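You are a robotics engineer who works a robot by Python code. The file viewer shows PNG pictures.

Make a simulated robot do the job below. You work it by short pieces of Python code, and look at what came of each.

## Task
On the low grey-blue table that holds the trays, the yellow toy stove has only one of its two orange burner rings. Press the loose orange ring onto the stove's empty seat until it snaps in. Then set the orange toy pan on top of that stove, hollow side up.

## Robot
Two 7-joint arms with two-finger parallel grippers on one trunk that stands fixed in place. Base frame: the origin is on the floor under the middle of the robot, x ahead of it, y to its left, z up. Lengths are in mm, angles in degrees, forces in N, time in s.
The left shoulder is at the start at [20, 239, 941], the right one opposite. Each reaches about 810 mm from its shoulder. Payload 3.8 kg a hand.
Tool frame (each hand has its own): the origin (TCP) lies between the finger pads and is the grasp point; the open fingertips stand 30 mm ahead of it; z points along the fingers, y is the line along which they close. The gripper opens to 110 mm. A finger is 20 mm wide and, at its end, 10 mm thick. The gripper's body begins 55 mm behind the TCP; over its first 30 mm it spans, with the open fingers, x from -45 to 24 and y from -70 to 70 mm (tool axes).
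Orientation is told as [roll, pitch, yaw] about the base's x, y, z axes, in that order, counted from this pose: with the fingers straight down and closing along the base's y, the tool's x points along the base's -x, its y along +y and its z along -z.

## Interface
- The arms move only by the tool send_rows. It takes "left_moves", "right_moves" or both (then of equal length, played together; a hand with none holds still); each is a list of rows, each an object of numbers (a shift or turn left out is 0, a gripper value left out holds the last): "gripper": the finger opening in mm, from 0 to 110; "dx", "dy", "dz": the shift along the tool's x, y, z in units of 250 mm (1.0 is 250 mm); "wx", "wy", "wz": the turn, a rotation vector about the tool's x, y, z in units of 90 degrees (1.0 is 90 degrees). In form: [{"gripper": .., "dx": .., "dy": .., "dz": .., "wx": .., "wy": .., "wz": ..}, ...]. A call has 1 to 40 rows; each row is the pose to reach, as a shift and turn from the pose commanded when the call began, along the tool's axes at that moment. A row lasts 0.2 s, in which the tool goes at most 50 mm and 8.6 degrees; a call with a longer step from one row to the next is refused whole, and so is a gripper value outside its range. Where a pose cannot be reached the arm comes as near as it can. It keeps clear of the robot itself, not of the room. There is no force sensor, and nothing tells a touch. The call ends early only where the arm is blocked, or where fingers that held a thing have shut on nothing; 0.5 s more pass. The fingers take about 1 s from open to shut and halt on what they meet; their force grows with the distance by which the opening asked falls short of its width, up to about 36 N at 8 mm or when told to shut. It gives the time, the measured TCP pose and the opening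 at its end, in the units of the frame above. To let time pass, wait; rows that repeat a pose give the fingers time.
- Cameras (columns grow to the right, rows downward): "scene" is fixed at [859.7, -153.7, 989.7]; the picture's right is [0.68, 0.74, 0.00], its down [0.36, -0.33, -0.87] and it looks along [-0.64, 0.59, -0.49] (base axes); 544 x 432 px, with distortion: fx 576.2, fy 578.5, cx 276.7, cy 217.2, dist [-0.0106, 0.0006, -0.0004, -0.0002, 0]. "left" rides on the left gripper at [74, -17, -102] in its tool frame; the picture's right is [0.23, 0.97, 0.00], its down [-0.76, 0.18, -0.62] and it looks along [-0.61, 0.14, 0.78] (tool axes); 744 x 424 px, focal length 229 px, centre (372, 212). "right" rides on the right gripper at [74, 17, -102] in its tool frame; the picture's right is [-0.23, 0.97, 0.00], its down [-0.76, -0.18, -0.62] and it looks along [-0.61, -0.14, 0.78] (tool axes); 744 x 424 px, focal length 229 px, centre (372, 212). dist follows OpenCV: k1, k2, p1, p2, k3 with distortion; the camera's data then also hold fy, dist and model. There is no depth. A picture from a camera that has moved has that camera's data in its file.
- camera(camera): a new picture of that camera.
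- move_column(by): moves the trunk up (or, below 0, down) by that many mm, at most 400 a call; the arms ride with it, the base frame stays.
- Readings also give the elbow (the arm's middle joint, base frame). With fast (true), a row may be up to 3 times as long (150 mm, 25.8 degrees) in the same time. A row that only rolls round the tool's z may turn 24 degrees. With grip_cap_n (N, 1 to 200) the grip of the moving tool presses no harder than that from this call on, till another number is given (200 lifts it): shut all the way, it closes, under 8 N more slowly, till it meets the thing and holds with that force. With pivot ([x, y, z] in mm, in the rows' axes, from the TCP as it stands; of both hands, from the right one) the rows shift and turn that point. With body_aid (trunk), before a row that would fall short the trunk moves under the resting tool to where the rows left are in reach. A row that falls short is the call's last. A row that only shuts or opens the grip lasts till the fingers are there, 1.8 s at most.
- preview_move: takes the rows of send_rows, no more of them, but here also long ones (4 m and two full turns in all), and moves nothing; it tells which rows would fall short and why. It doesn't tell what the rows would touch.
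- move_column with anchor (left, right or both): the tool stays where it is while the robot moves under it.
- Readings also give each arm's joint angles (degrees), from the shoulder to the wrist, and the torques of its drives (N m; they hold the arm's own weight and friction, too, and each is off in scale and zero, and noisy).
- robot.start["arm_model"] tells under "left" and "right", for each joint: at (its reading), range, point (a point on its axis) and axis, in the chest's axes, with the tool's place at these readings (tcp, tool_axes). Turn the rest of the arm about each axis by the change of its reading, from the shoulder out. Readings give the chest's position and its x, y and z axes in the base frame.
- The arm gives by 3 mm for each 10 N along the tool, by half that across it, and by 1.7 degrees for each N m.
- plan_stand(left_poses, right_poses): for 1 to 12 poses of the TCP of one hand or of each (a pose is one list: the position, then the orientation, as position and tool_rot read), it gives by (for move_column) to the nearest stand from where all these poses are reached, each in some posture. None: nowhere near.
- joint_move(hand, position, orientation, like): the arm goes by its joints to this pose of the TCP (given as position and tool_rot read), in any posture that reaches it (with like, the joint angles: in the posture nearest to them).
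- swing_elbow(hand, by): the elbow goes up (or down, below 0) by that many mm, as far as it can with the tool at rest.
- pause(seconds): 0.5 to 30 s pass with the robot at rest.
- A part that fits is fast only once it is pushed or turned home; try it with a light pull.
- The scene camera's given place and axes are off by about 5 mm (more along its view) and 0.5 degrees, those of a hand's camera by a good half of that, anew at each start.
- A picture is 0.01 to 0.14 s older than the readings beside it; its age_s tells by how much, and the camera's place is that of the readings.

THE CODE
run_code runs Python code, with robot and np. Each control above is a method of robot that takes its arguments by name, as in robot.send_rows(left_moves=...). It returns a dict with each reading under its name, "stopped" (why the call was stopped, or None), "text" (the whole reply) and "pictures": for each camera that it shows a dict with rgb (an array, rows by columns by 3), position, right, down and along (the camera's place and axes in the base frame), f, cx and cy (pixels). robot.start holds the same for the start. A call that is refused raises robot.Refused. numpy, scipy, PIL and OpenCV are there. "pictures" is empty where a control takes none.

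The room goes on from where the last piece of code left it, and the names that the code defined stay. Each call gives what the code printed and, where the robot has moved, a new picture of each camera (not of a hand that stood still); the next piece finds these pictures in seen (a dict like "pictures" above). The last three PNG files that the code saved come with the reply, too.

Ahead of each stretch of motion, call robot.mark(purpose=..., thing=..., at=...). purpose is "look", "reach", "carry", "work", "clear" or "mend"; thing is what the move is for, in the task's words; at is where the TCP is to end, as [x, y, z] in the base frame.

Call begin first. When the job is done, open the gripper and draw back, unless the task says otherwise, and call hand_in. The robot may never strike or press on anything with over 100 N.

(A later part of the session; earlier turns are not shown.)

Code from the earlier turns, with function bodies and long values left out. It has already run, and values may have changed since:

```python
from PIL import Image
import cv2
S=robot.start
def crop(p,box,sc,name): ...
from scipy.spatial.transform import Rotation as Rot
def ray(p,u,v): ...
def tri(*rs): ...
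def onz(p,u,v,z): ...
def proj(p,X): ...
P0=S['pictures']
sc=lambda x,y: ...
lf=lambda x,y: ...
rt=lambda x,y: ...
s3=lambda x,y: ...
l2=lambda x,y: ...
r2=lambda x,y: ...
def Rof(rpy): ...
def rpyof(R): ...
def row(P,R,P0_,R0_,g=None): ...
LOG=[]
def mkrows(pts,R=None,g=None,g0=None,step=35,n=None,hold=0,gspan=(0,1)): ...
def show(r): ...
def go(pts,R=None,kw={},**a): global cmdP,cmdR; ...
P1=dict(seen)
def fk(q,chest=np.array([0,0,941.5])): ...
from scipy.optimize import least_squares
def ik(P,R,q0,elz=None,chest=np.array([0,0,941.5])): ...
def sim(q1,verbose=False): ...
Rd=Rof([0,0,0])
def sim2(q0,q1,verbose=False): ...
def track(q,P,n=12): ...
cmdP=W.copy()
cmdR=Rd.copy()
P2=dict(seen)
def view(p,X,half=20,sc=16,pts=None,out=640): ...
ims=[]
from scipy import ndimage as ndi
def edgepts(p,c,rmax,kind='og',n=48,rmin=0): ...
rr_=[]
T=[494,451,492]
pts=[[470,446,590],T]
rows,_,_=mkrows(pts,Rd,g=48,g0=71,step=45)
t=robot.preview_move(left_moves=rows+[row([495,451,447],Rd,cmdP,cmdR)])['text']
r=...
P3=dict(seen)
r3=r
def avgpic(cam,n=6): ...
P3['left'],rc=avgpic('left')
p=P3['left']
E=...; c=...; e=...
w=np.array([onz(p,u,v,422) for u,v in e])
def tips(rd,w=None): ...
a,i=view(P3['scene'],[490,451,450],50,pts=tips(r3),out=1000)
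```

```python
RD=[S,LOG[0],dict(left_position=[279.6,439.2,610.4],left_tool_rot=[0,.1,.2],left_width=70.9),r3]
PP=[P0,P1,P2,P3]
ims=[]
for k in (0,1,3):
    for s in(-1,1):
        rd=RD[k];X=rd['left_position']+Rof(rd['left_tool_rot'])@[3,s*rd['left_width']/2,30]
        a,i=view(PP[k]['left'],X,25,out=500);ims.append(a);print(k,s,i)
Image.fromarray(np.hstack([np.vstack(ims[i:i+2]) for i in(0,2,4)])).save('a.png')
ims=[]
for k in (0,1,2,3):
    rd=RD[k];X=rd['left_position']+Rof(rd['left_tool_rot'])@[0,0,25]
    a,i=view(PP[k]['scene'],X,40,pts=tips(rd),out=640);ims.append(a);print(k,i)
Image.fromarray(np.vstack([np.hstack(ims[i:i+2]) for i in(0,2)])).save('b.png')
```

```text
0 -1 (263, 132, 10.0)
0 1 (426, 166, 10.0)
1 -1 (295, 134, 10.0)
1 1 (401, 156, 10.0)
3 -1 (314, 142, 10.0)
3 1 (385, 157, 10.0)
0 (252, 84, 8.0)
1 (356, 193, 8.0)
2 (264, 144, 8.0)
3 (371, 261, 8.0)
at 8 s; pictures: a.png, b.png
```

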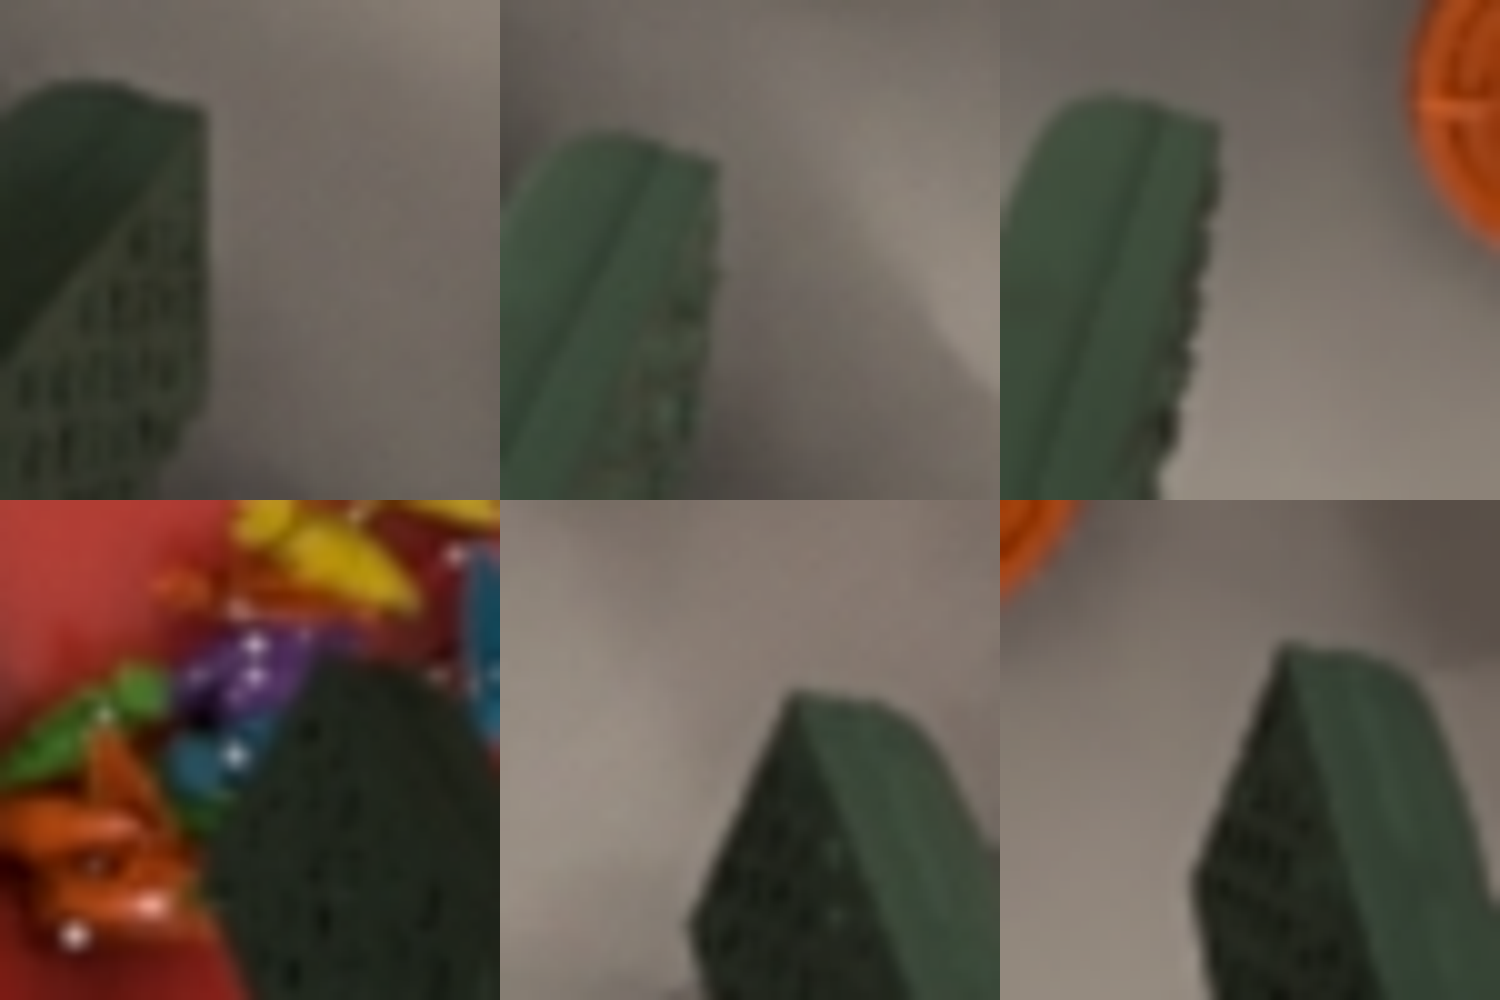

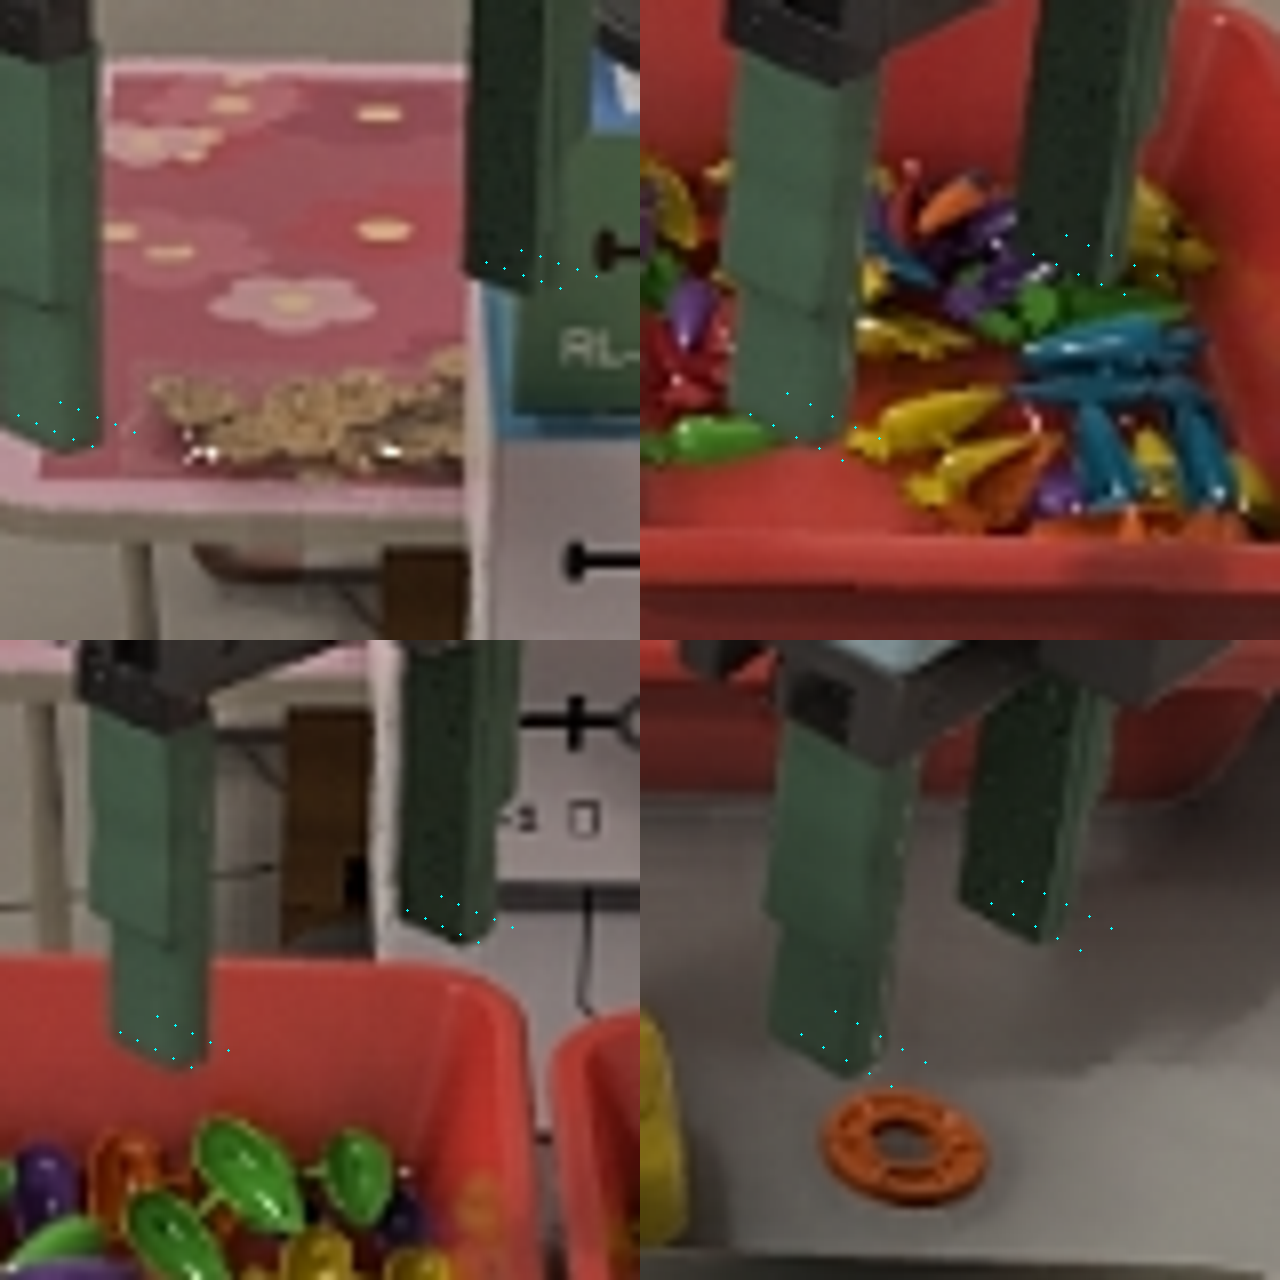

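```python
Rc0=np.array([[0.2274,0.9738,0.0],[-0.7612,0.1775,-0.6237],[-0.6074,0.1423,0.7816]]).T
u_,_,v_=np.linalg.svd(Rc0);Rc0=u_@v_;tc0=np.array([74,-17,-102.])
fo=[(110.1,1,-1,263+20.6,132+10.8),(110.1,-1,-1,263+20.9,132+40.8),(110.1,1,1,426+32.4,166+15.0),
(70.9,1,-1,295+22.2,134+16.3),(70.9,1,1,401+29.3,156+18.7),(70.9,-1,1,401+18.8,156+42.2),
(48,1,-1,314+22.3,142+12.2),(48,1,1,385+28.5,157+13.8),(48,-1,1,385+19.0,157+38.0)]
so=[(0,1,1,252+466/8,84+273/8),(0,-1,1,252+530/8,84+296/8),(2,1,1,264+400/8,144+273/8),(2,-1,1,264+466/8,144+305/8),(3,1,1,357+53.7,259+34.5),(3,-1,1,357+63.9,259+40.3)]
def blob(p,c,rad,fn):
    im=p['rgb'].astype(float);F=fn(im)
    yy,xx=np.mgrid[:F.shape[0],:F.shape[1]]+.5
    for k in range(3):
        m=((xx-c[0])**2+(yy-c[1])**2<rad*rad)*F
        c=np.array([(m*xx).sum(),(m*yy).sum()])/m.sum()
    return c
orange=lambda im:np.clip((0.75-im[...,1]/(im[...,0]+1))/0.25,0,1)
obs={'ring':[(0,366.46,206.36),(1,372.16,141.72),(2,350.76,237.0),(3,374.64,150.73),('s',404.0,324.4)]}
obs['ring2']=[(k,*blob(PP[k]['left'],proj(PP[k]['left'],[441,407,440])[0],rad,orange)) for k,rad in((0,11),(1,22),(2,14),(3,40))]+[('s',*blob(P3['scene'],[360,312],14,orange))]
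obs['ring2'][3]=(3,200+720/6,379/6)
obs['knob2']=[(0,290+343/7,95+679/7),(1,260+438/7,729/7),(3,200+533/6,530/6),('s',270+638/7,260+443/7)]
obs['knob1']=[(0,290+244/7,95+563/7),(1,260+234/7,437/7),('s',270+432/7,260+438/7)]
obs['peg']=[(0,290+316/7,95+518/7),(1,260+365/7,312/7),('s',270+430/7,260+358/7)]
print(obs['ring2'])
poses=[(np.array(rd['left_position'],float),Rof(rd['left_tool_rot']),PP[k]['left']) for k,rd in enumerate(RD)]
rv=lambda w:Rot.from_rotvec(np.radians(w)).as_matrix()
def mk(p,t,R):
    d=dict(p);d.update(position=t,right=R[:,0],down=R[:,1],along=R[:,2]);return d
Rs0=np.c_[P0['scene']['right'],P0['scene']['down'],P0['scene']['along']]
init={'ring':[494,451,422],'ring2':[441,407,440],'knob2':[459,389,439],'knob1':[428,358,439],'peg':[411,376,440]}
def bundle():
    global CT,CS,TP,PT,FP
    names=list(obs);n=len(poses)
    def unpack(x):
        ct=mk(P0['left'],tc0+x[:3],rv(x[3:6])@Rc0);cs=mk(P0['scene'],P0['scene']['position']+x[6:9],rv(x[9:12])@Rs0)
        tp=[(poses[k][0]+x[14+6*k:17+6*k],rv(x[17+6*k:20+6*k])@poses[k][1]) for k in range(n)]
        pt={a:x[14+6*n+3*i:17+6*n+3*i] for i,a in enumerate(names)}
        return ct,cs,tp,pt
    def f(x):
        ct,cs,tp,pt=unpack(x);hx=10+x[12];dw=x[13]
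        e=[x[:3]/2,x[3:6]/.3,x[6:9]/5,x[9:12]/.5,x[12:14]/1.5]
        for k in range(n):
            e+=[x[14+6*k:17+6*k]/.5,x[17+6*k:20+6*k]/.15]
        for w,sx,sy,u,v in fo:e.append((proj(ct,[sx*hx,sy*(w+dw)/2,30])[0]-[u,v])/.4)
        for k,sx,sy,u,v in so:e.append((proj(cs,tp[k][0]+tp[k][1]@[sx*hx,sy*(RD[k]['left_width']+dw)/2,30])[0]-[u,v])/.4)
        for a in names:
            for k,u,v in obs[a]:
                q=proj(cs,pt[a]) if k=='s' else proj(ct,tp[k][1].T@(pt[a]-tp[k][0]))
                e.append((q[0]-[u,v])/.35)
        return np.concatenate(e)
    s=least_squares(f,np.r_[np.zeros(14+6*n),np.concatenate([init[a] for a in names])],loss='soft_l1')
    sd=np.sqrt(np.diag(np.linalg.inv(s.jac.T@s.jac)))
    CT,CS,TP,PT=unpack(s.x);FP=s.x[12:14]
    print('rms',np.sqrt((s.fun**2).mean()),'max',abs(s.fun).max(),'\n',s.x[:14],'\n',s.x[14:14+6*n].reshape(-1,6))
    for i,a in enumerate(names):print(a,PT[a],sd[14+6*n+3*i:17+6*n+3*i])
bundle()
```

```text
[(0, np.float64(349.6545751881978), np.float64(186.5141924972632)), (1, np.float64(341.6292224047352), np.float64(90.33398153096944)), (2, np.float64(327.96767271717397), np.float64(215.856972821181)), (3, 320.0, 63.166666666666664), ('s', np.float64(360.12210046036415), np.float64(312.90710506061833))]
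rms 0.6637199806186687 max 2.9674883668069896 
 [-1.68  0.03  1.83  0.03 -0.05  0.05 11.56 -0.25  4.    0.08 -0.02  0.32
 -0.37  1.34] 
 [[-0.41 -0.53 -0.13 -0.05  0.04 -0.  ]
 [ 0.3   0.39  0.07  0.09 -0.06  0.04]
 [ 0.57  0.57  0.06  0.    0.01 -0.01]
 [-0.54 -0.41 -0.04 -0.03  0.01 -0.08]]
ring [494.64 452.09 422.02] [0.81 0.7  0.93]
ring2 [443.45 407.77 437.38] [0.75 0.62 0.88]
knob2 [460.76 390.3  437.59] [0.78 0.65 0.89]
knob1 [429.96 359.45 437.28] [0.81 0.72 0.96]
peg [411.87 376.41 438.93] [0.78 0.69 0.96]
at 8 s; pictures: none, as the robot has not moved
```

```python
T=[494.6,452.4,451.0]
robot.mark(purpose='reach',thing='loose orange ring',at=T)
r=go([T],Rd,g=40,g0=48,n=5)
def snap():
    d={};d['left'],_=avgpic('left',4);d['scene'],_=avgpic('scene',4)
    PP.append(d);RD.append(r);poses.append((np.array(r['left_position'],float),Rof(r['left_tool_rot']),d['left']));print('view',len(PP)-1)
    return d
d=snap()
p=d['left'];c=np.array([374,175.])
for k in range(2):
    e=edgepts(p,c,30);E=cv2.fitEllipse(e.astype(np.float32));c=np.array(E[0])
print(E)
for z in (27,28,29,30,31):
    w=np.array([onz(CT,u,v,z) for u,v in e]);print(z,cv2.fitEllipse(w[:,:2].astype(np.float32)))
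crop(p,(315,130,435,220),9,'a.png');crop(d['scene'],(365,285,445,345),12,'b.png')
```

```text
stopped None t 9.4 pos [494.5, 453.0, 450.6] rot [-0.1, -0.2, 0.1] w 40.0
 q [38.3, 31.1, -25.9, 41.9, 41.0, -75.6, -7.9] tau [14.27, 5.98, 2.83, 4.58, -0.02, 0.01, 0.12] chest [-0.0, 0.1, 941.5] cmd [494.6 452.4 451. ]
view 4
((372.2589111328125, 176.14830017089844), (42.8370361328125, 47.24018478393555), 84.45021057128906)
27 ((0.6222749948501587, -0.18981486558914185), (29.853776931762695, 31.03666877746582), 90.18468475341797)
28 ((0.058460086584091187, -0.0578969344496727), (30.088531494140625, 31.280723571777344), 90.18466186523438)
29 ((-0.5053556561470032, 0.07402151077985764), (30.323286056518555, 31.5247802734375), 90.18467712402344)
30 ((-1.0691707134246826, 0.20594030618667603), (30.558040618896484, 31.768836975097656), 90.18467712402344)
31 ((-1.632986068725586, 0.3378581404685974), (30.792795181274414, 32.01289367675781), 90.1846694946289)
at 9 s; pictures: scene, left, a.png, b.png
```

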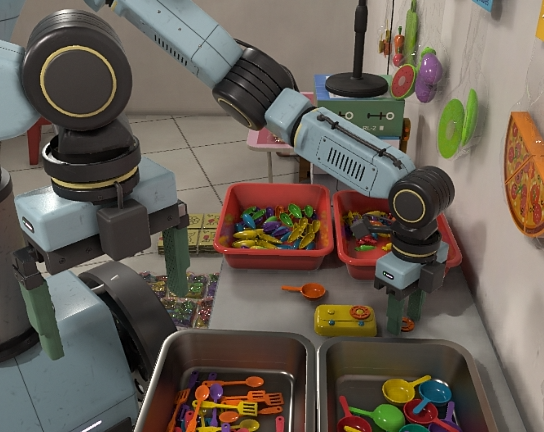

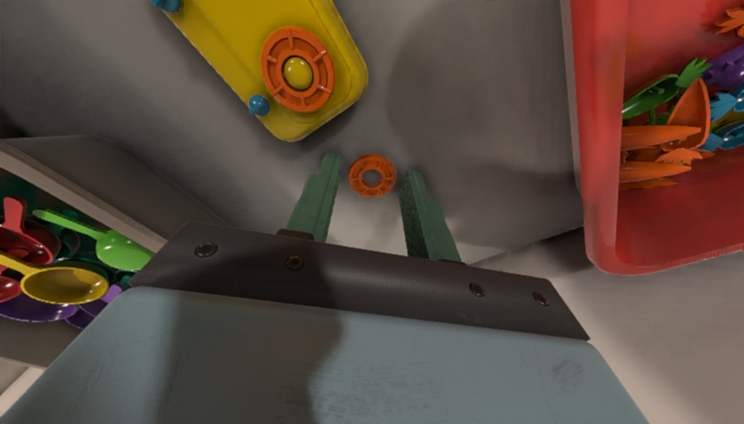

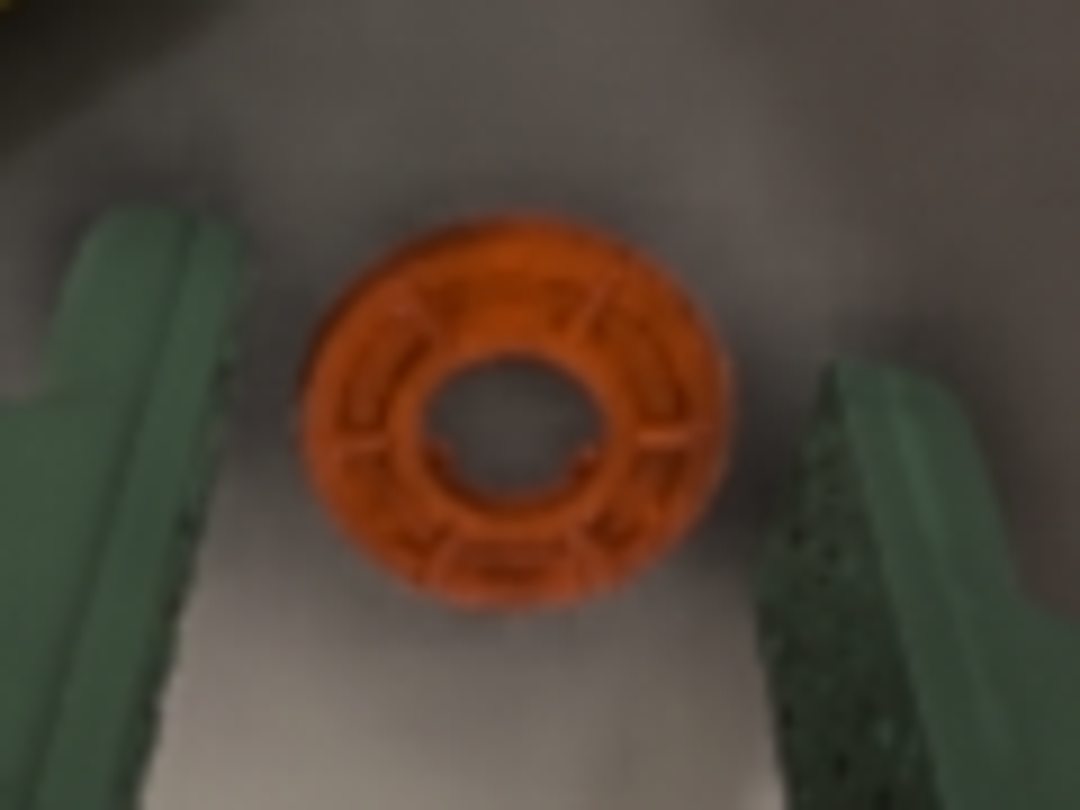

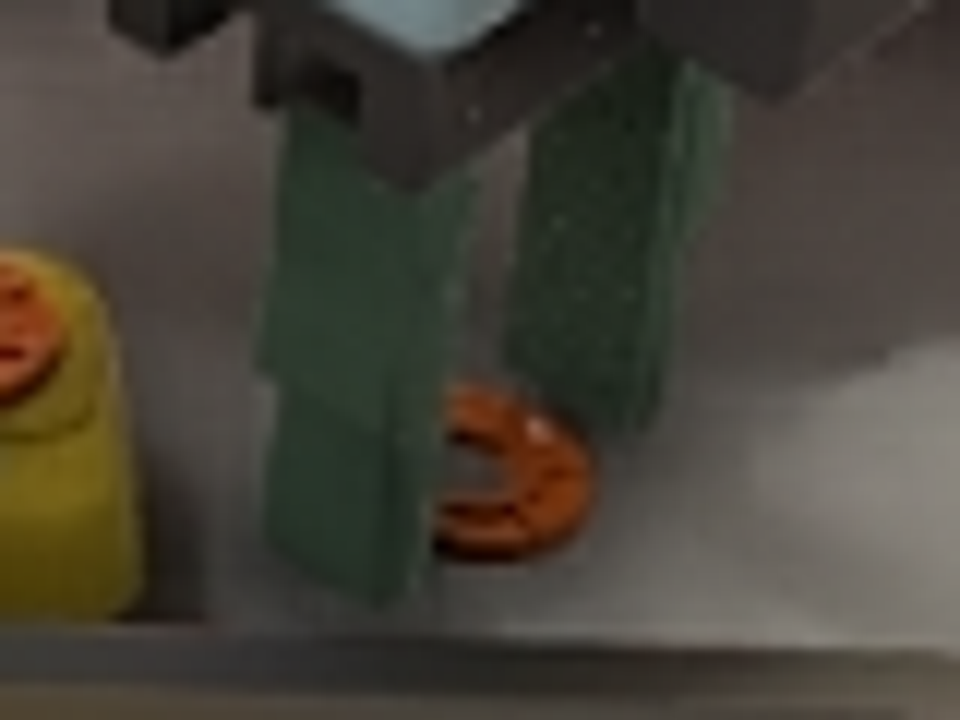

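```python
obs['ring'].append((4,372.26,176.15))
crop(PP[4]['left'],(230,15,380,145),8,'c.png')
r=robot.send_rows(left_moves=[dict(gripper=20)],grip_cap_n=30);show(r)
d=snap()
def held(p,c=(372,176.),zs=(28,)):
    c=np.array(c)
    for k in range(2):
        e=edgepts(p,c,30);E=cv2.fitEllipse(e.astype(np.float32));c=np.array(E[0])
    print(E)
    for z in zs:
        w=np.array([onz(CT,u,v,z) for u,v in e]);print(z,cv2.fitEllipse(w[:,:2].astype(np.float32)))
held(d['left'])
crop(d['left'],(315,130,435,220),9,'a.png');crop(d['scene'],(365,285,445,345),12,'b.png')
```

```text
stopped None t 10.5 pos [495.2, 453.2, 450.7] rot [-0.1, -0.2, 0.1] w 29.6
 q [38.5, 31.0, -25.9, 41.4, 41.0, -75.5, -8.1] tau [15.33, 5.68, 2.51, 3.96, -0.01, -0.04, 0.09] chest [-0.0, 0.1, 941.5] cmd [494.6 452.4 451. ]
view 5
((371.88494873046875, 176.38870239257812), (43.39945983886719, 46.79092025756836), 82.70914459228516)
28 ((-0.19669285416603088, -0.24476942420005798), (29.820878982543945, 31.748504638671875), 85.6482925415039)
at 11 s; pictures: scene, left, c.png, a.png, b.png
```

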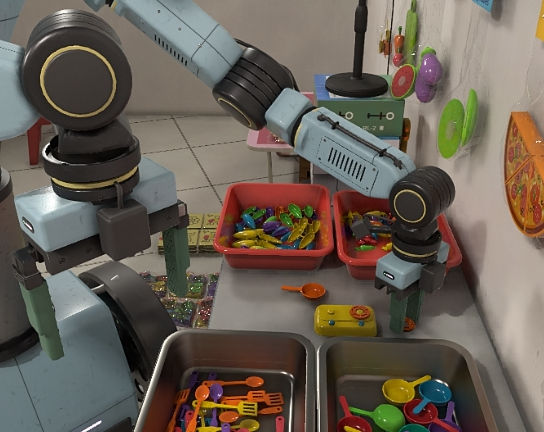

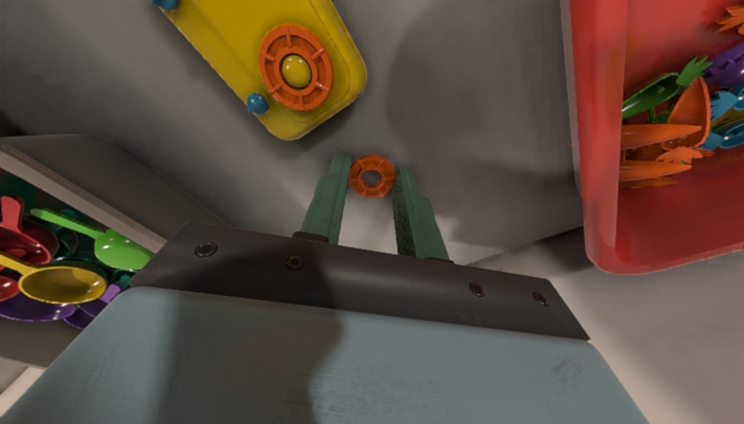

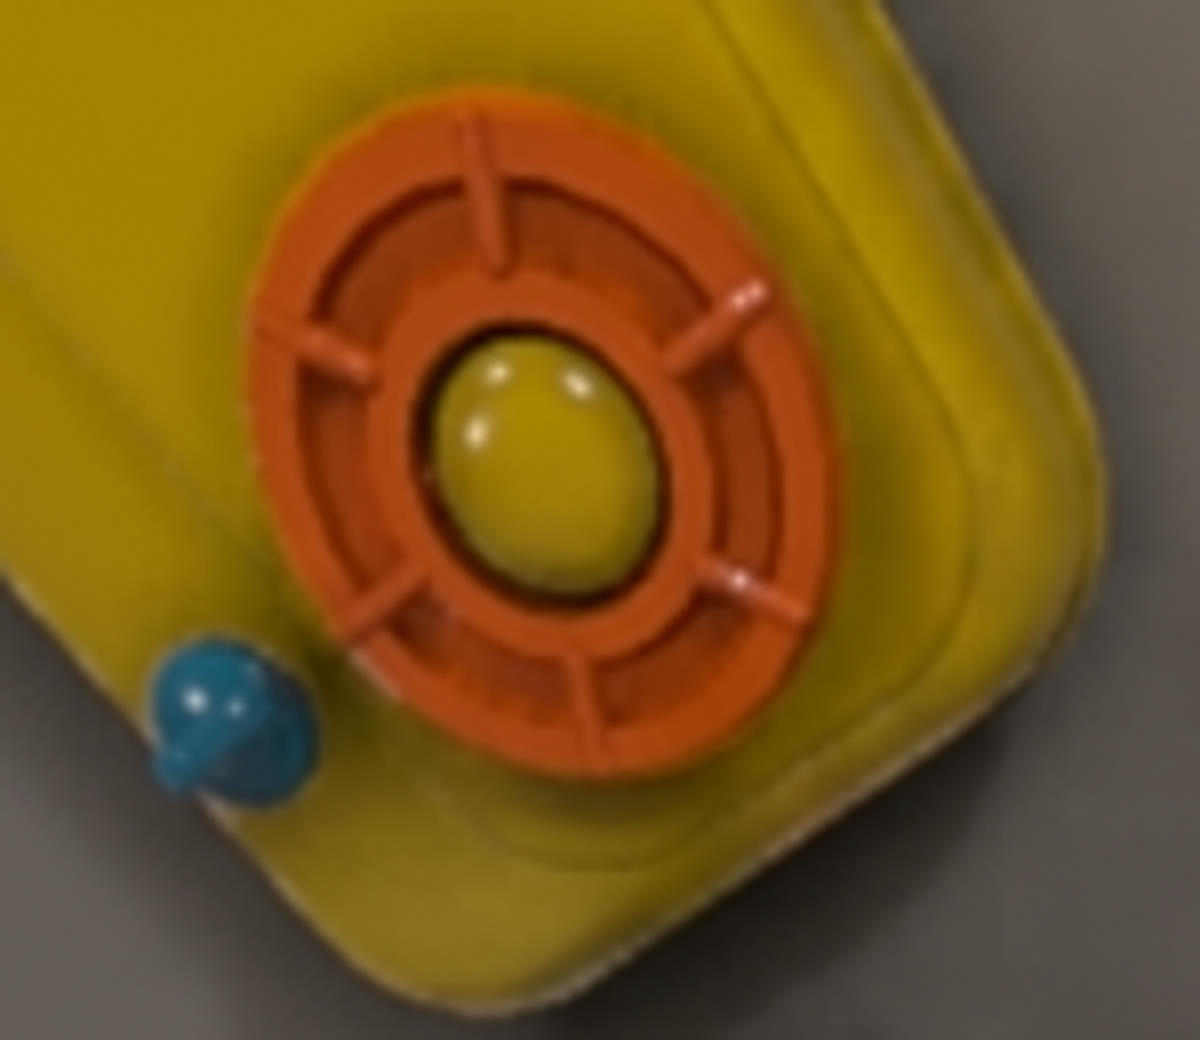

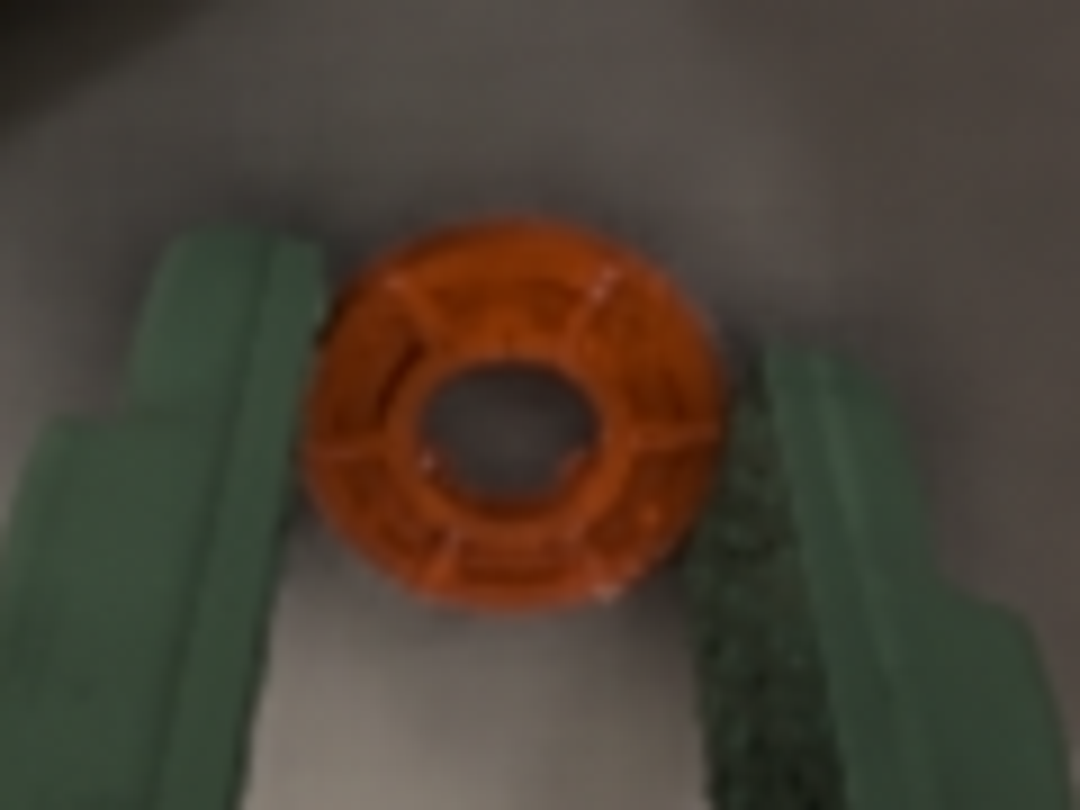

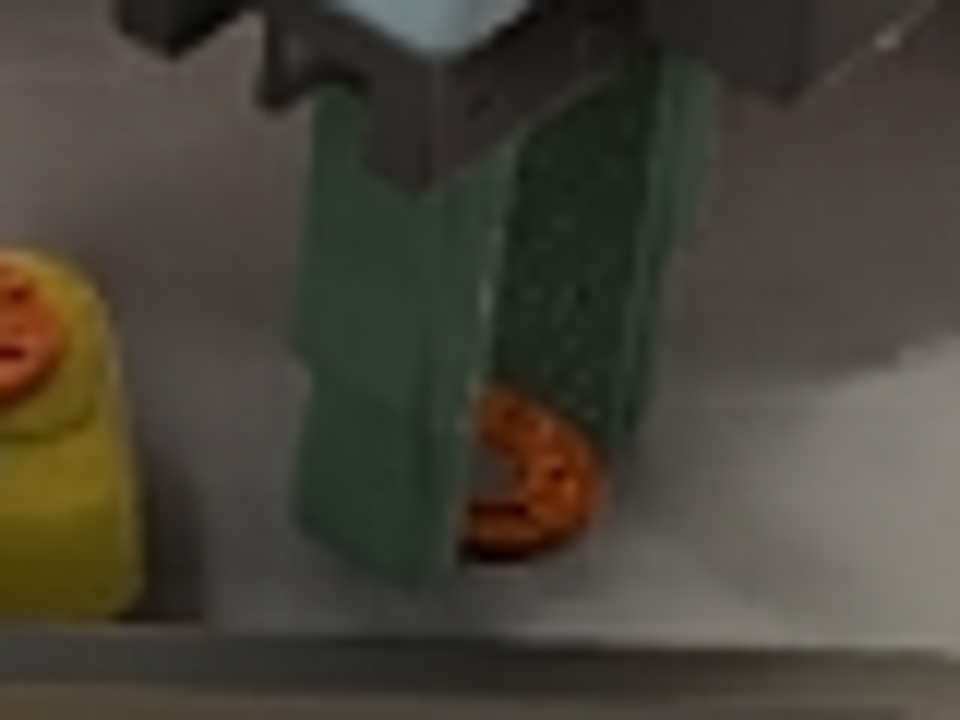

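```python
T=[420,382,497]
pts=[[494,452,510],[465,425,512],T]
rows,_,_=mkrows(pts,Rd,step=28)
t=robot.preview_move(left_moves=rows)['text'];print(t)
if 'every' in t:
    robot.mark(purpose='carry',thing='loose orange ring',at=T)
    r=go(pts,Rd,step=28)
    d=snap();held(d['left'])
    crop(d['left'],(305,110,445,220),9,'a.png');crop(d['scene'],(300,270,390,345),12,'b.png')
```

```text
every row is in reach
stopped None t 12.4 pos [419.1, 381.7, 496.7] rot [-0.1, -0.3, 0.1] w 29.6
 q [17.9, 39.2, -21.8, 86.0, 42.2, -90.4, 14.1] tau [11.42, 7.25, 4.45, 4.33, 0.14, -0.01, 0.04] chest [-0.1, 0.1, 941.5] cmd [420. 382. 497.]
view 6
((372.4743957519531, 177.4839630126953), (44.097755432128906, 49.203643798828125), 134.61439514160156)
28 ((-1.0354634523391724, 0.4917765259742737), (29.256736755371094, 35.1487922668457), 55.070648193359375)
at 12 s; pictures: scene, left, a.png, b.png
```

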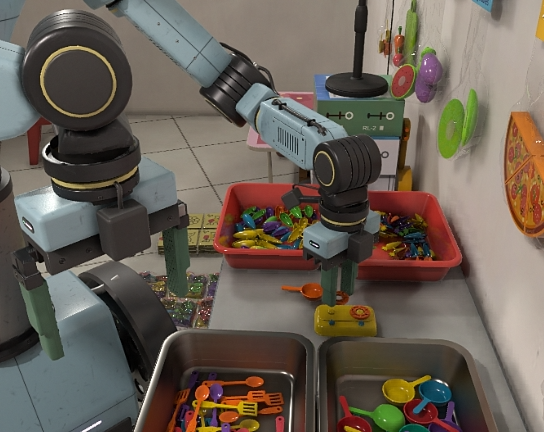

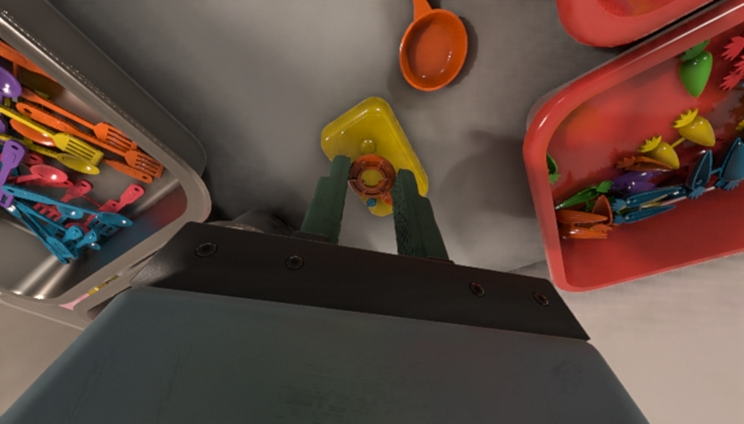

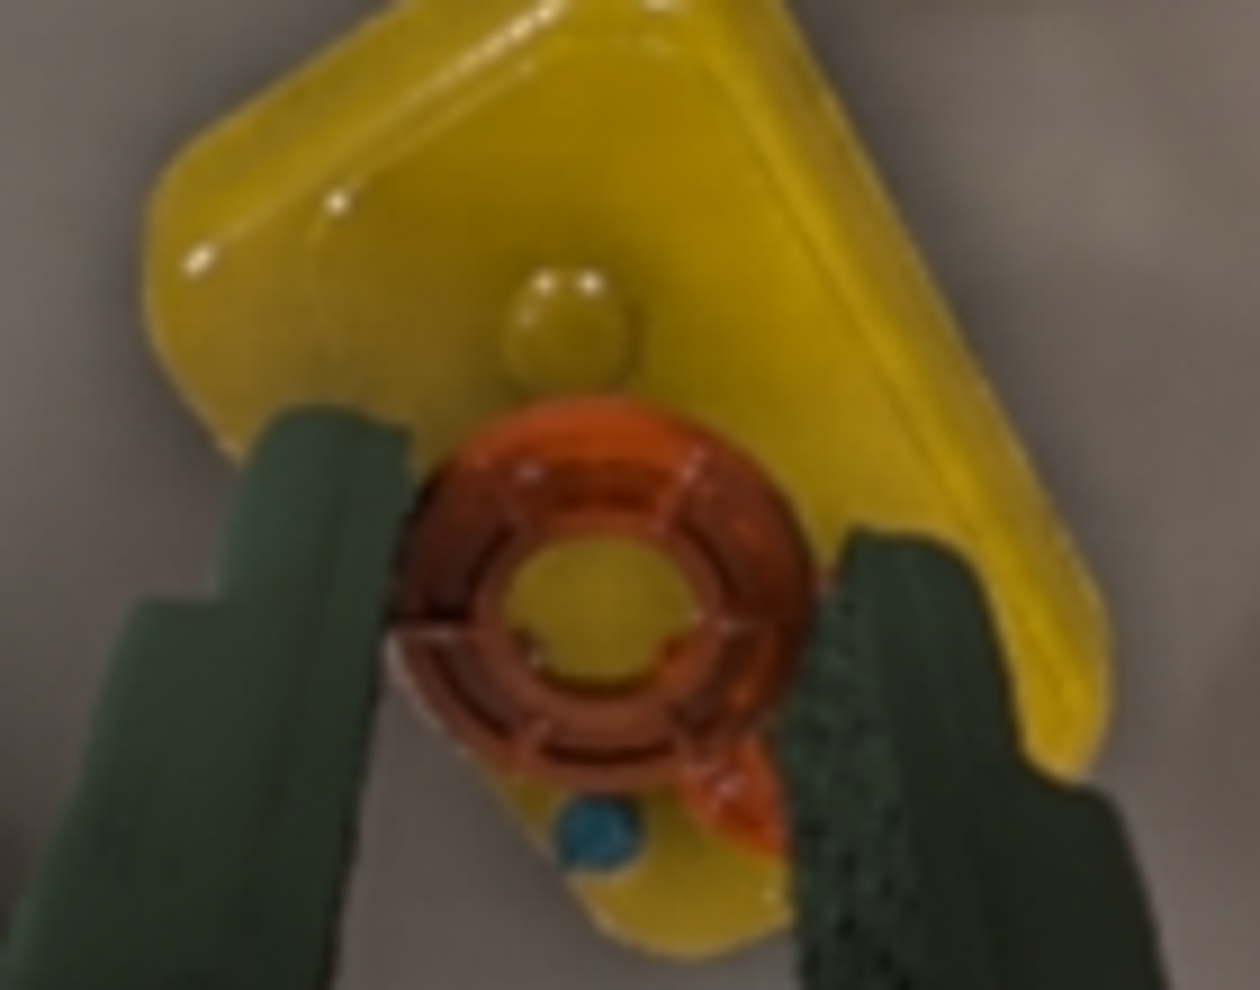

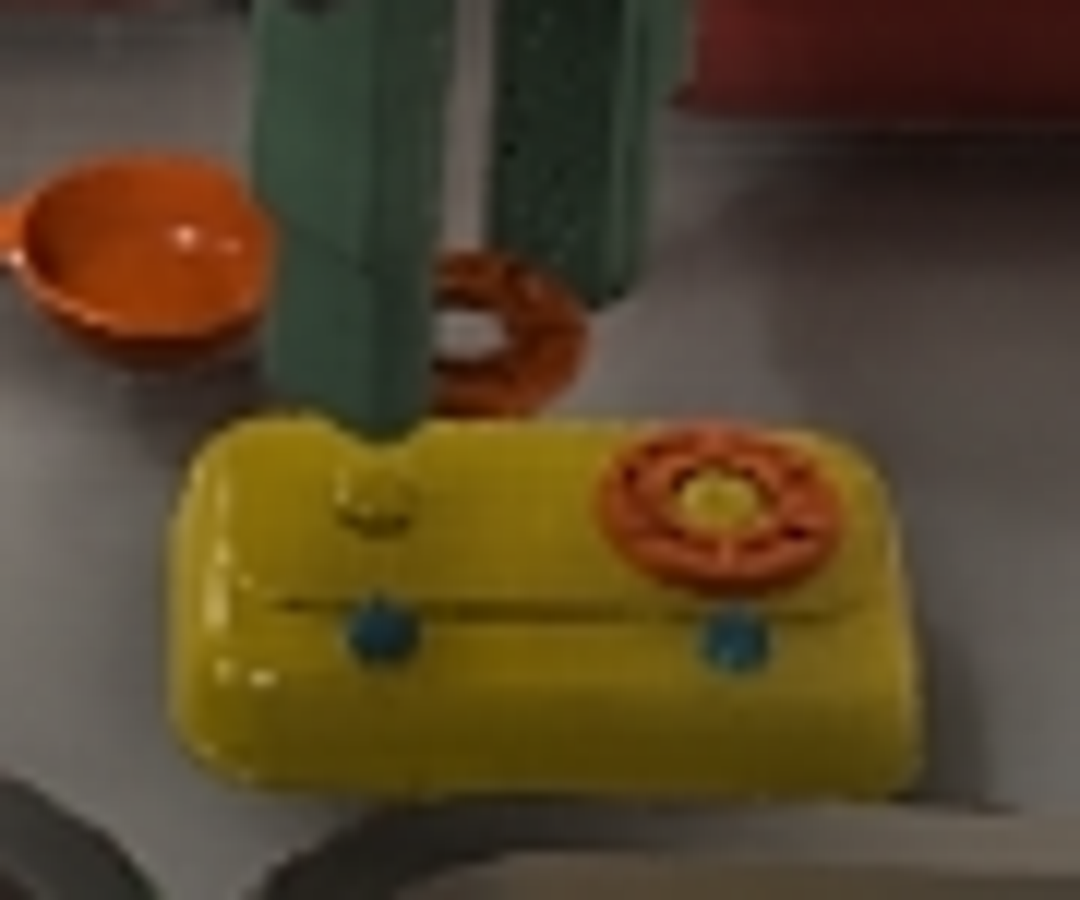

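```python
obs['peg'].append((6,305+567/9,110+333/9));obs['peg'][2]=('s',300+376/12,270+497/12)
obs['knob2']+=[(6,305+598/9,110+832/9),(4,230+235/8,15+722/8)]
obs['ring2']=[(0,349.65,186.5),(1,260+571/7,637/7),(2,328,215.9),(3,320,63.6),(4,230+548/8,15+471/8),('s',300+720/12,270+503/12)]
so+=[]
bundle()
def camw(k):
    t,R=TP[k];return mk(PP[k]['left'],t+R@CT['position'],R@np.c_[CT['right'],CT['down'],CT['along']])
def cams(k):
    d=dict(CS);d['rgb']=PP[k]['scene']['rgb'];return d
def circ(c,r,n=36):
    a=np.linspace(0,2*np.pi,n,endpoint=False);return np.array(c)+r*np.c_[np.cos(a),np.sin(a),0*a]
print('peg in tool',TP[6][1].T@(PT['peg']-TP[6][0]),TP[6][0])
hr=TP[6][0]+np.r_[circ([-.2,-.2,26.5],15.3),circ([-.2,-.2,26.5],6.5)]@TP[6][1].T
pts=np.r_[circ(PT['peg'],5.5),circ(PT['ring2'],15.3),hr]
a,_=view(camw(6),[416,379,455],50,pts=pts,out=800);b,_=view(cams(6),[425,390,450],32,pts=pts,out=800)
Image.fromarray(np.hstack([a,b])).save('a.png')
crop(PP[6]['left'],(380,0,490,100),9,'b.png')
```

```text
rms 0.6547832025164706 max 2.93802216028503 
 [-1.44 -0.27  1.56 -0.05 -0.07 -0.   12.36 -0.53  4.25  0.11 -0.04  0.34
 -0.34  1.55] 
 [[-0.36 -0.51 -0.12 -0.06  0.05 -0.01]
 [ 0.38  0.6  -0.01  0.11 -0.07  0.08]
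 [ 0.78  0.62  0.06  0.    0.    0.01]
 [-0.28 -0.01 -0.29 -0.    0.01 -0.05]
 [-0.02 -0.34  0.61 -0.   -0.03 -0.04]
 [ 0.   -0.    0.   -0.   -0.    0.  ]
 [-0.24 -0.13 -0.1  -0.01  0.02 -0.  ]]
ring [494.82 452.61 421.51] [0.54 0.43 0.88]
ring2 [443.68 408.29 438.49] [0.48 0.39 0.94]
knob2 [461.   390.64 437.29] [0.49 0.39 0.78]
knob1 [430.16 359.74 436.98] [0.57 0.51 0.92]
peg [412.14 376.65 438.38] [0.52 0.43 0.88]
peg in tool [ 7.01 -4.8  58.2 ] [418.86 381.57 496.6 ]
at 12 s; pictures: a.png, b.png
```

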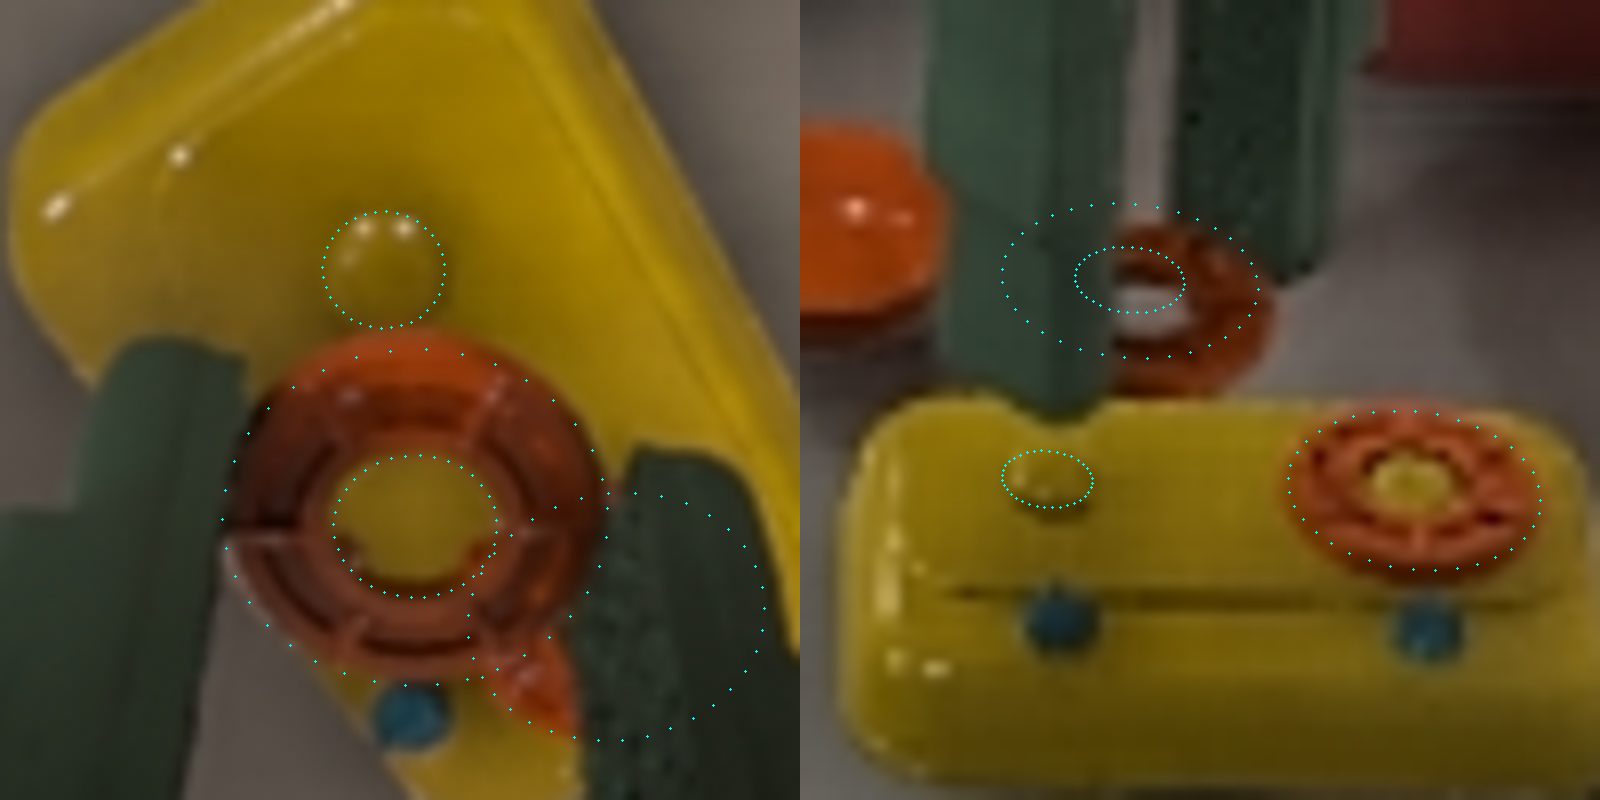

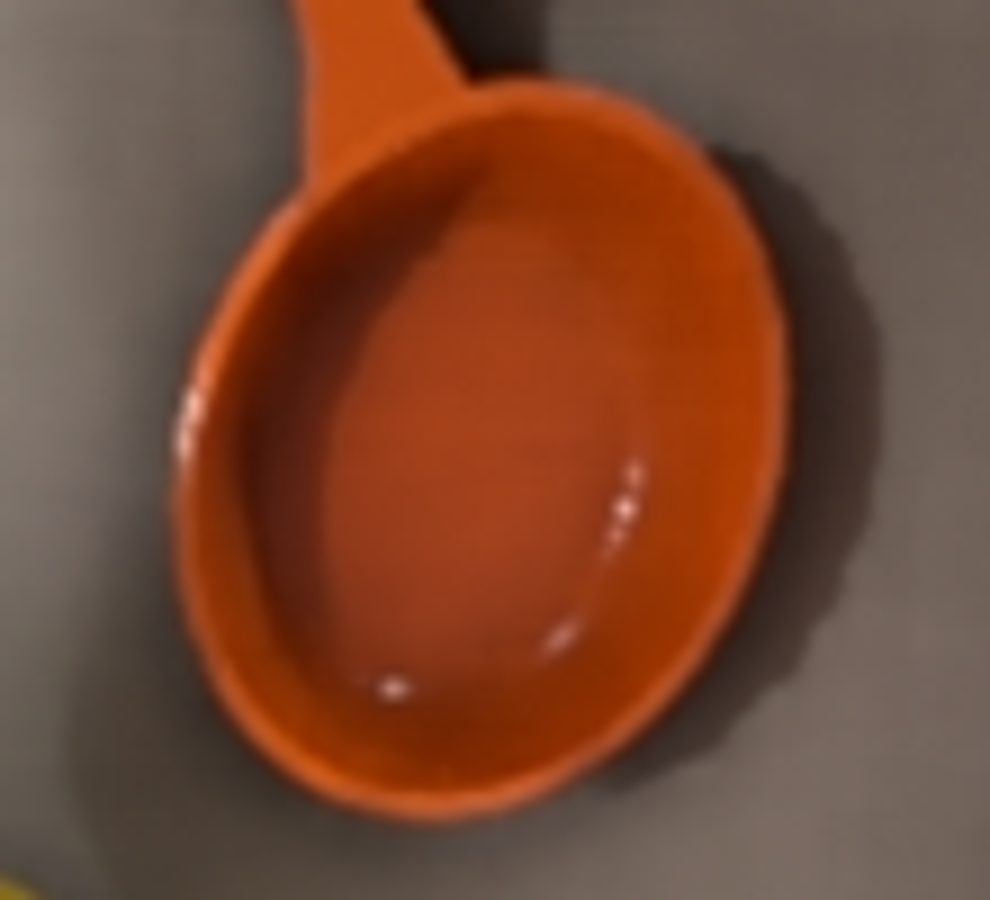

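```python
def rel(k,rl,rs_,pl,ps,rt=[-.2,-.2,28.3]):
    A=TP[k][0]+TP[k][1]@rt;cl=camw(k);cs=cams(k)
    f=lambda D:np.r_[(proj(cl,A+D)-proj(cl,A))[0]-(np.array(pl)-rl),(proj(cs,A+D)-proj(cs,A))[0]-(np.array(ps)-rs_)]
    s=least_squares(f,np.zeros(3));print('peg-ring',s.x,'res',s.fun,'model ring px',proj(cl,A),proj(cs,A))
rel(6,[371.9,176.3],[339.1,297.9],[368,147],[331.35,311.5])
print(PT['peg']-TP[6][0]-TP[6][1]@[-.2,-.2,28.3])
ims=[]
for k in (3,4,5,6):
    w=RD[k]['left_width']+FP[1]
    T_=np.array([[x,s*(w/2+y),30] for x in(-9.7,0,9.7) for y in (0,) for s in(-1,1)])
    a,i=view(cams(k),TP[k][0]+[0,0,-25],25,pts=TP[k][0]+T_@TP[k][1].T,out=600);ims.append(a);print(k,i,PP[k]['left']['position']-RD[k]['left_position'])
Image.fromarray(np.vstack([np.hstack(ims[i:i+2]) for i in(0,2)])).save('b.png')
g=lambda p:cv2.cvtColor(p['rgb'][340:430,170:460],cv2.COLOR_RGB2GRAY).astype(np.float32)
for k in range(7):print(k,cv2.phaseCorrelate(g(P0['scene']),g(PP[k]['scene'])))
for k in (0,1,3,4,5,6):print(k,fk(RD[k]['left_joint angles'],np.array(RD[k]['chest position']))[0]-RD[k]['left_position'])
```

```text
peg-ring [ -7.53  -4.91 -26.82] res [-0.3  -0.35  0.97 -0.32] model ring px [[371.93 177.64]] [[337.33 296.35]]
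[ -7.06  -4.67 -29.92]
3 (381, 275, 12.0) [-74.9 -19.1 101.8]
4 (379, 297, 12.0) [-74.5 -20.2 102.1]
5 (380, 297, 12.0) [-74.7 -18.4 103. ]
6 (312, 269, 12.0) [-73.8 -20.4 102.1]
0 ((0.0, 0.0), 1.0)
1 ((-0.00014611365332939386, 0.004993284057384528), 0.9818901017153705)
2 ((0.00465624729528713, 0.008288850842660622), 0.9433185046160663)
3 ((-0.001927827049513553, 0.01824667817842851), 0.9668159728756658)
4 ((0.0054760632757506755, 0.010579215572228406), 0.9738798337159333)
5 ((0.0034770014198386434, 0.014509426443204632), 0.9742055425643921)
6 ((0.0005920183286036718, 0.01676468712534529), 0.9290195872695358)
0 [-0.31 -0.5   0.51]
1 [-0.31  1.52  1.02]
3 [-0.36  0.15 -0.23]
4 [-0.32 -0.23  0.62]
5 [-0.99  0.1   0.05]
6 [ 0.26 -0.59  0.1 ]
at 12 s; pictures: b.png
```

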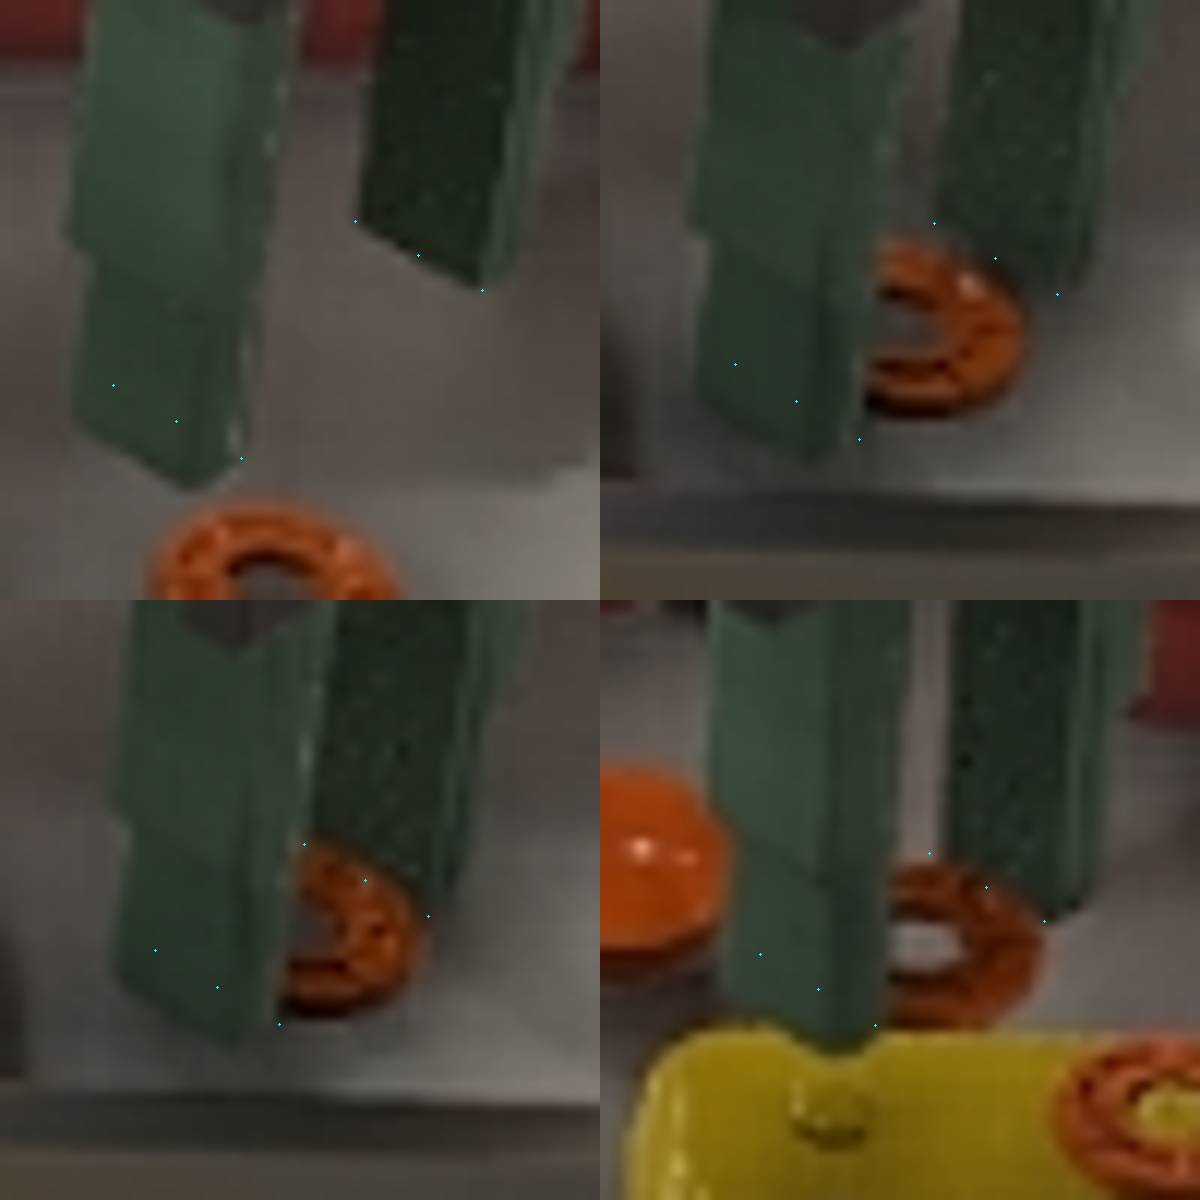

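```python
T=[412.3,376.9,474.5]
robot.mark(purpose='carry',thing='loose orange ring',at=T)
r=go([[412.3,376.9,488],T],Rd,n=5)
d=snap()
crop(d['left'],(315,130,435,220),9,'a.png');crop(d['scene'],(300,270,390,345),12,'b.png')
print(fk(r['left_joint angles'],np.array(r['chest position']))[0],d['left']['position']-[-74.4,-19.2,102.3])
```

```text
stopped None t 13.7 pos [411.8, 376.2, 475.0] rot [-0.1, -0.2, 0.1] w 29.6
 q [16.2, 38.2, -22.6, 84.6, 41.0, -87.5, 14.1] tau [10.34, 6.77, 4.2, 5.04, -0.07, 0.05, 0.12] chest [-0.0, 0.1, 941.5] cmd [412.3 376.9 474.5]
view 7
[411.45 376.11 474.32] [412.3 376.2 473.9]
at 14 s; pictures: scene, left, a.png, b.png
```

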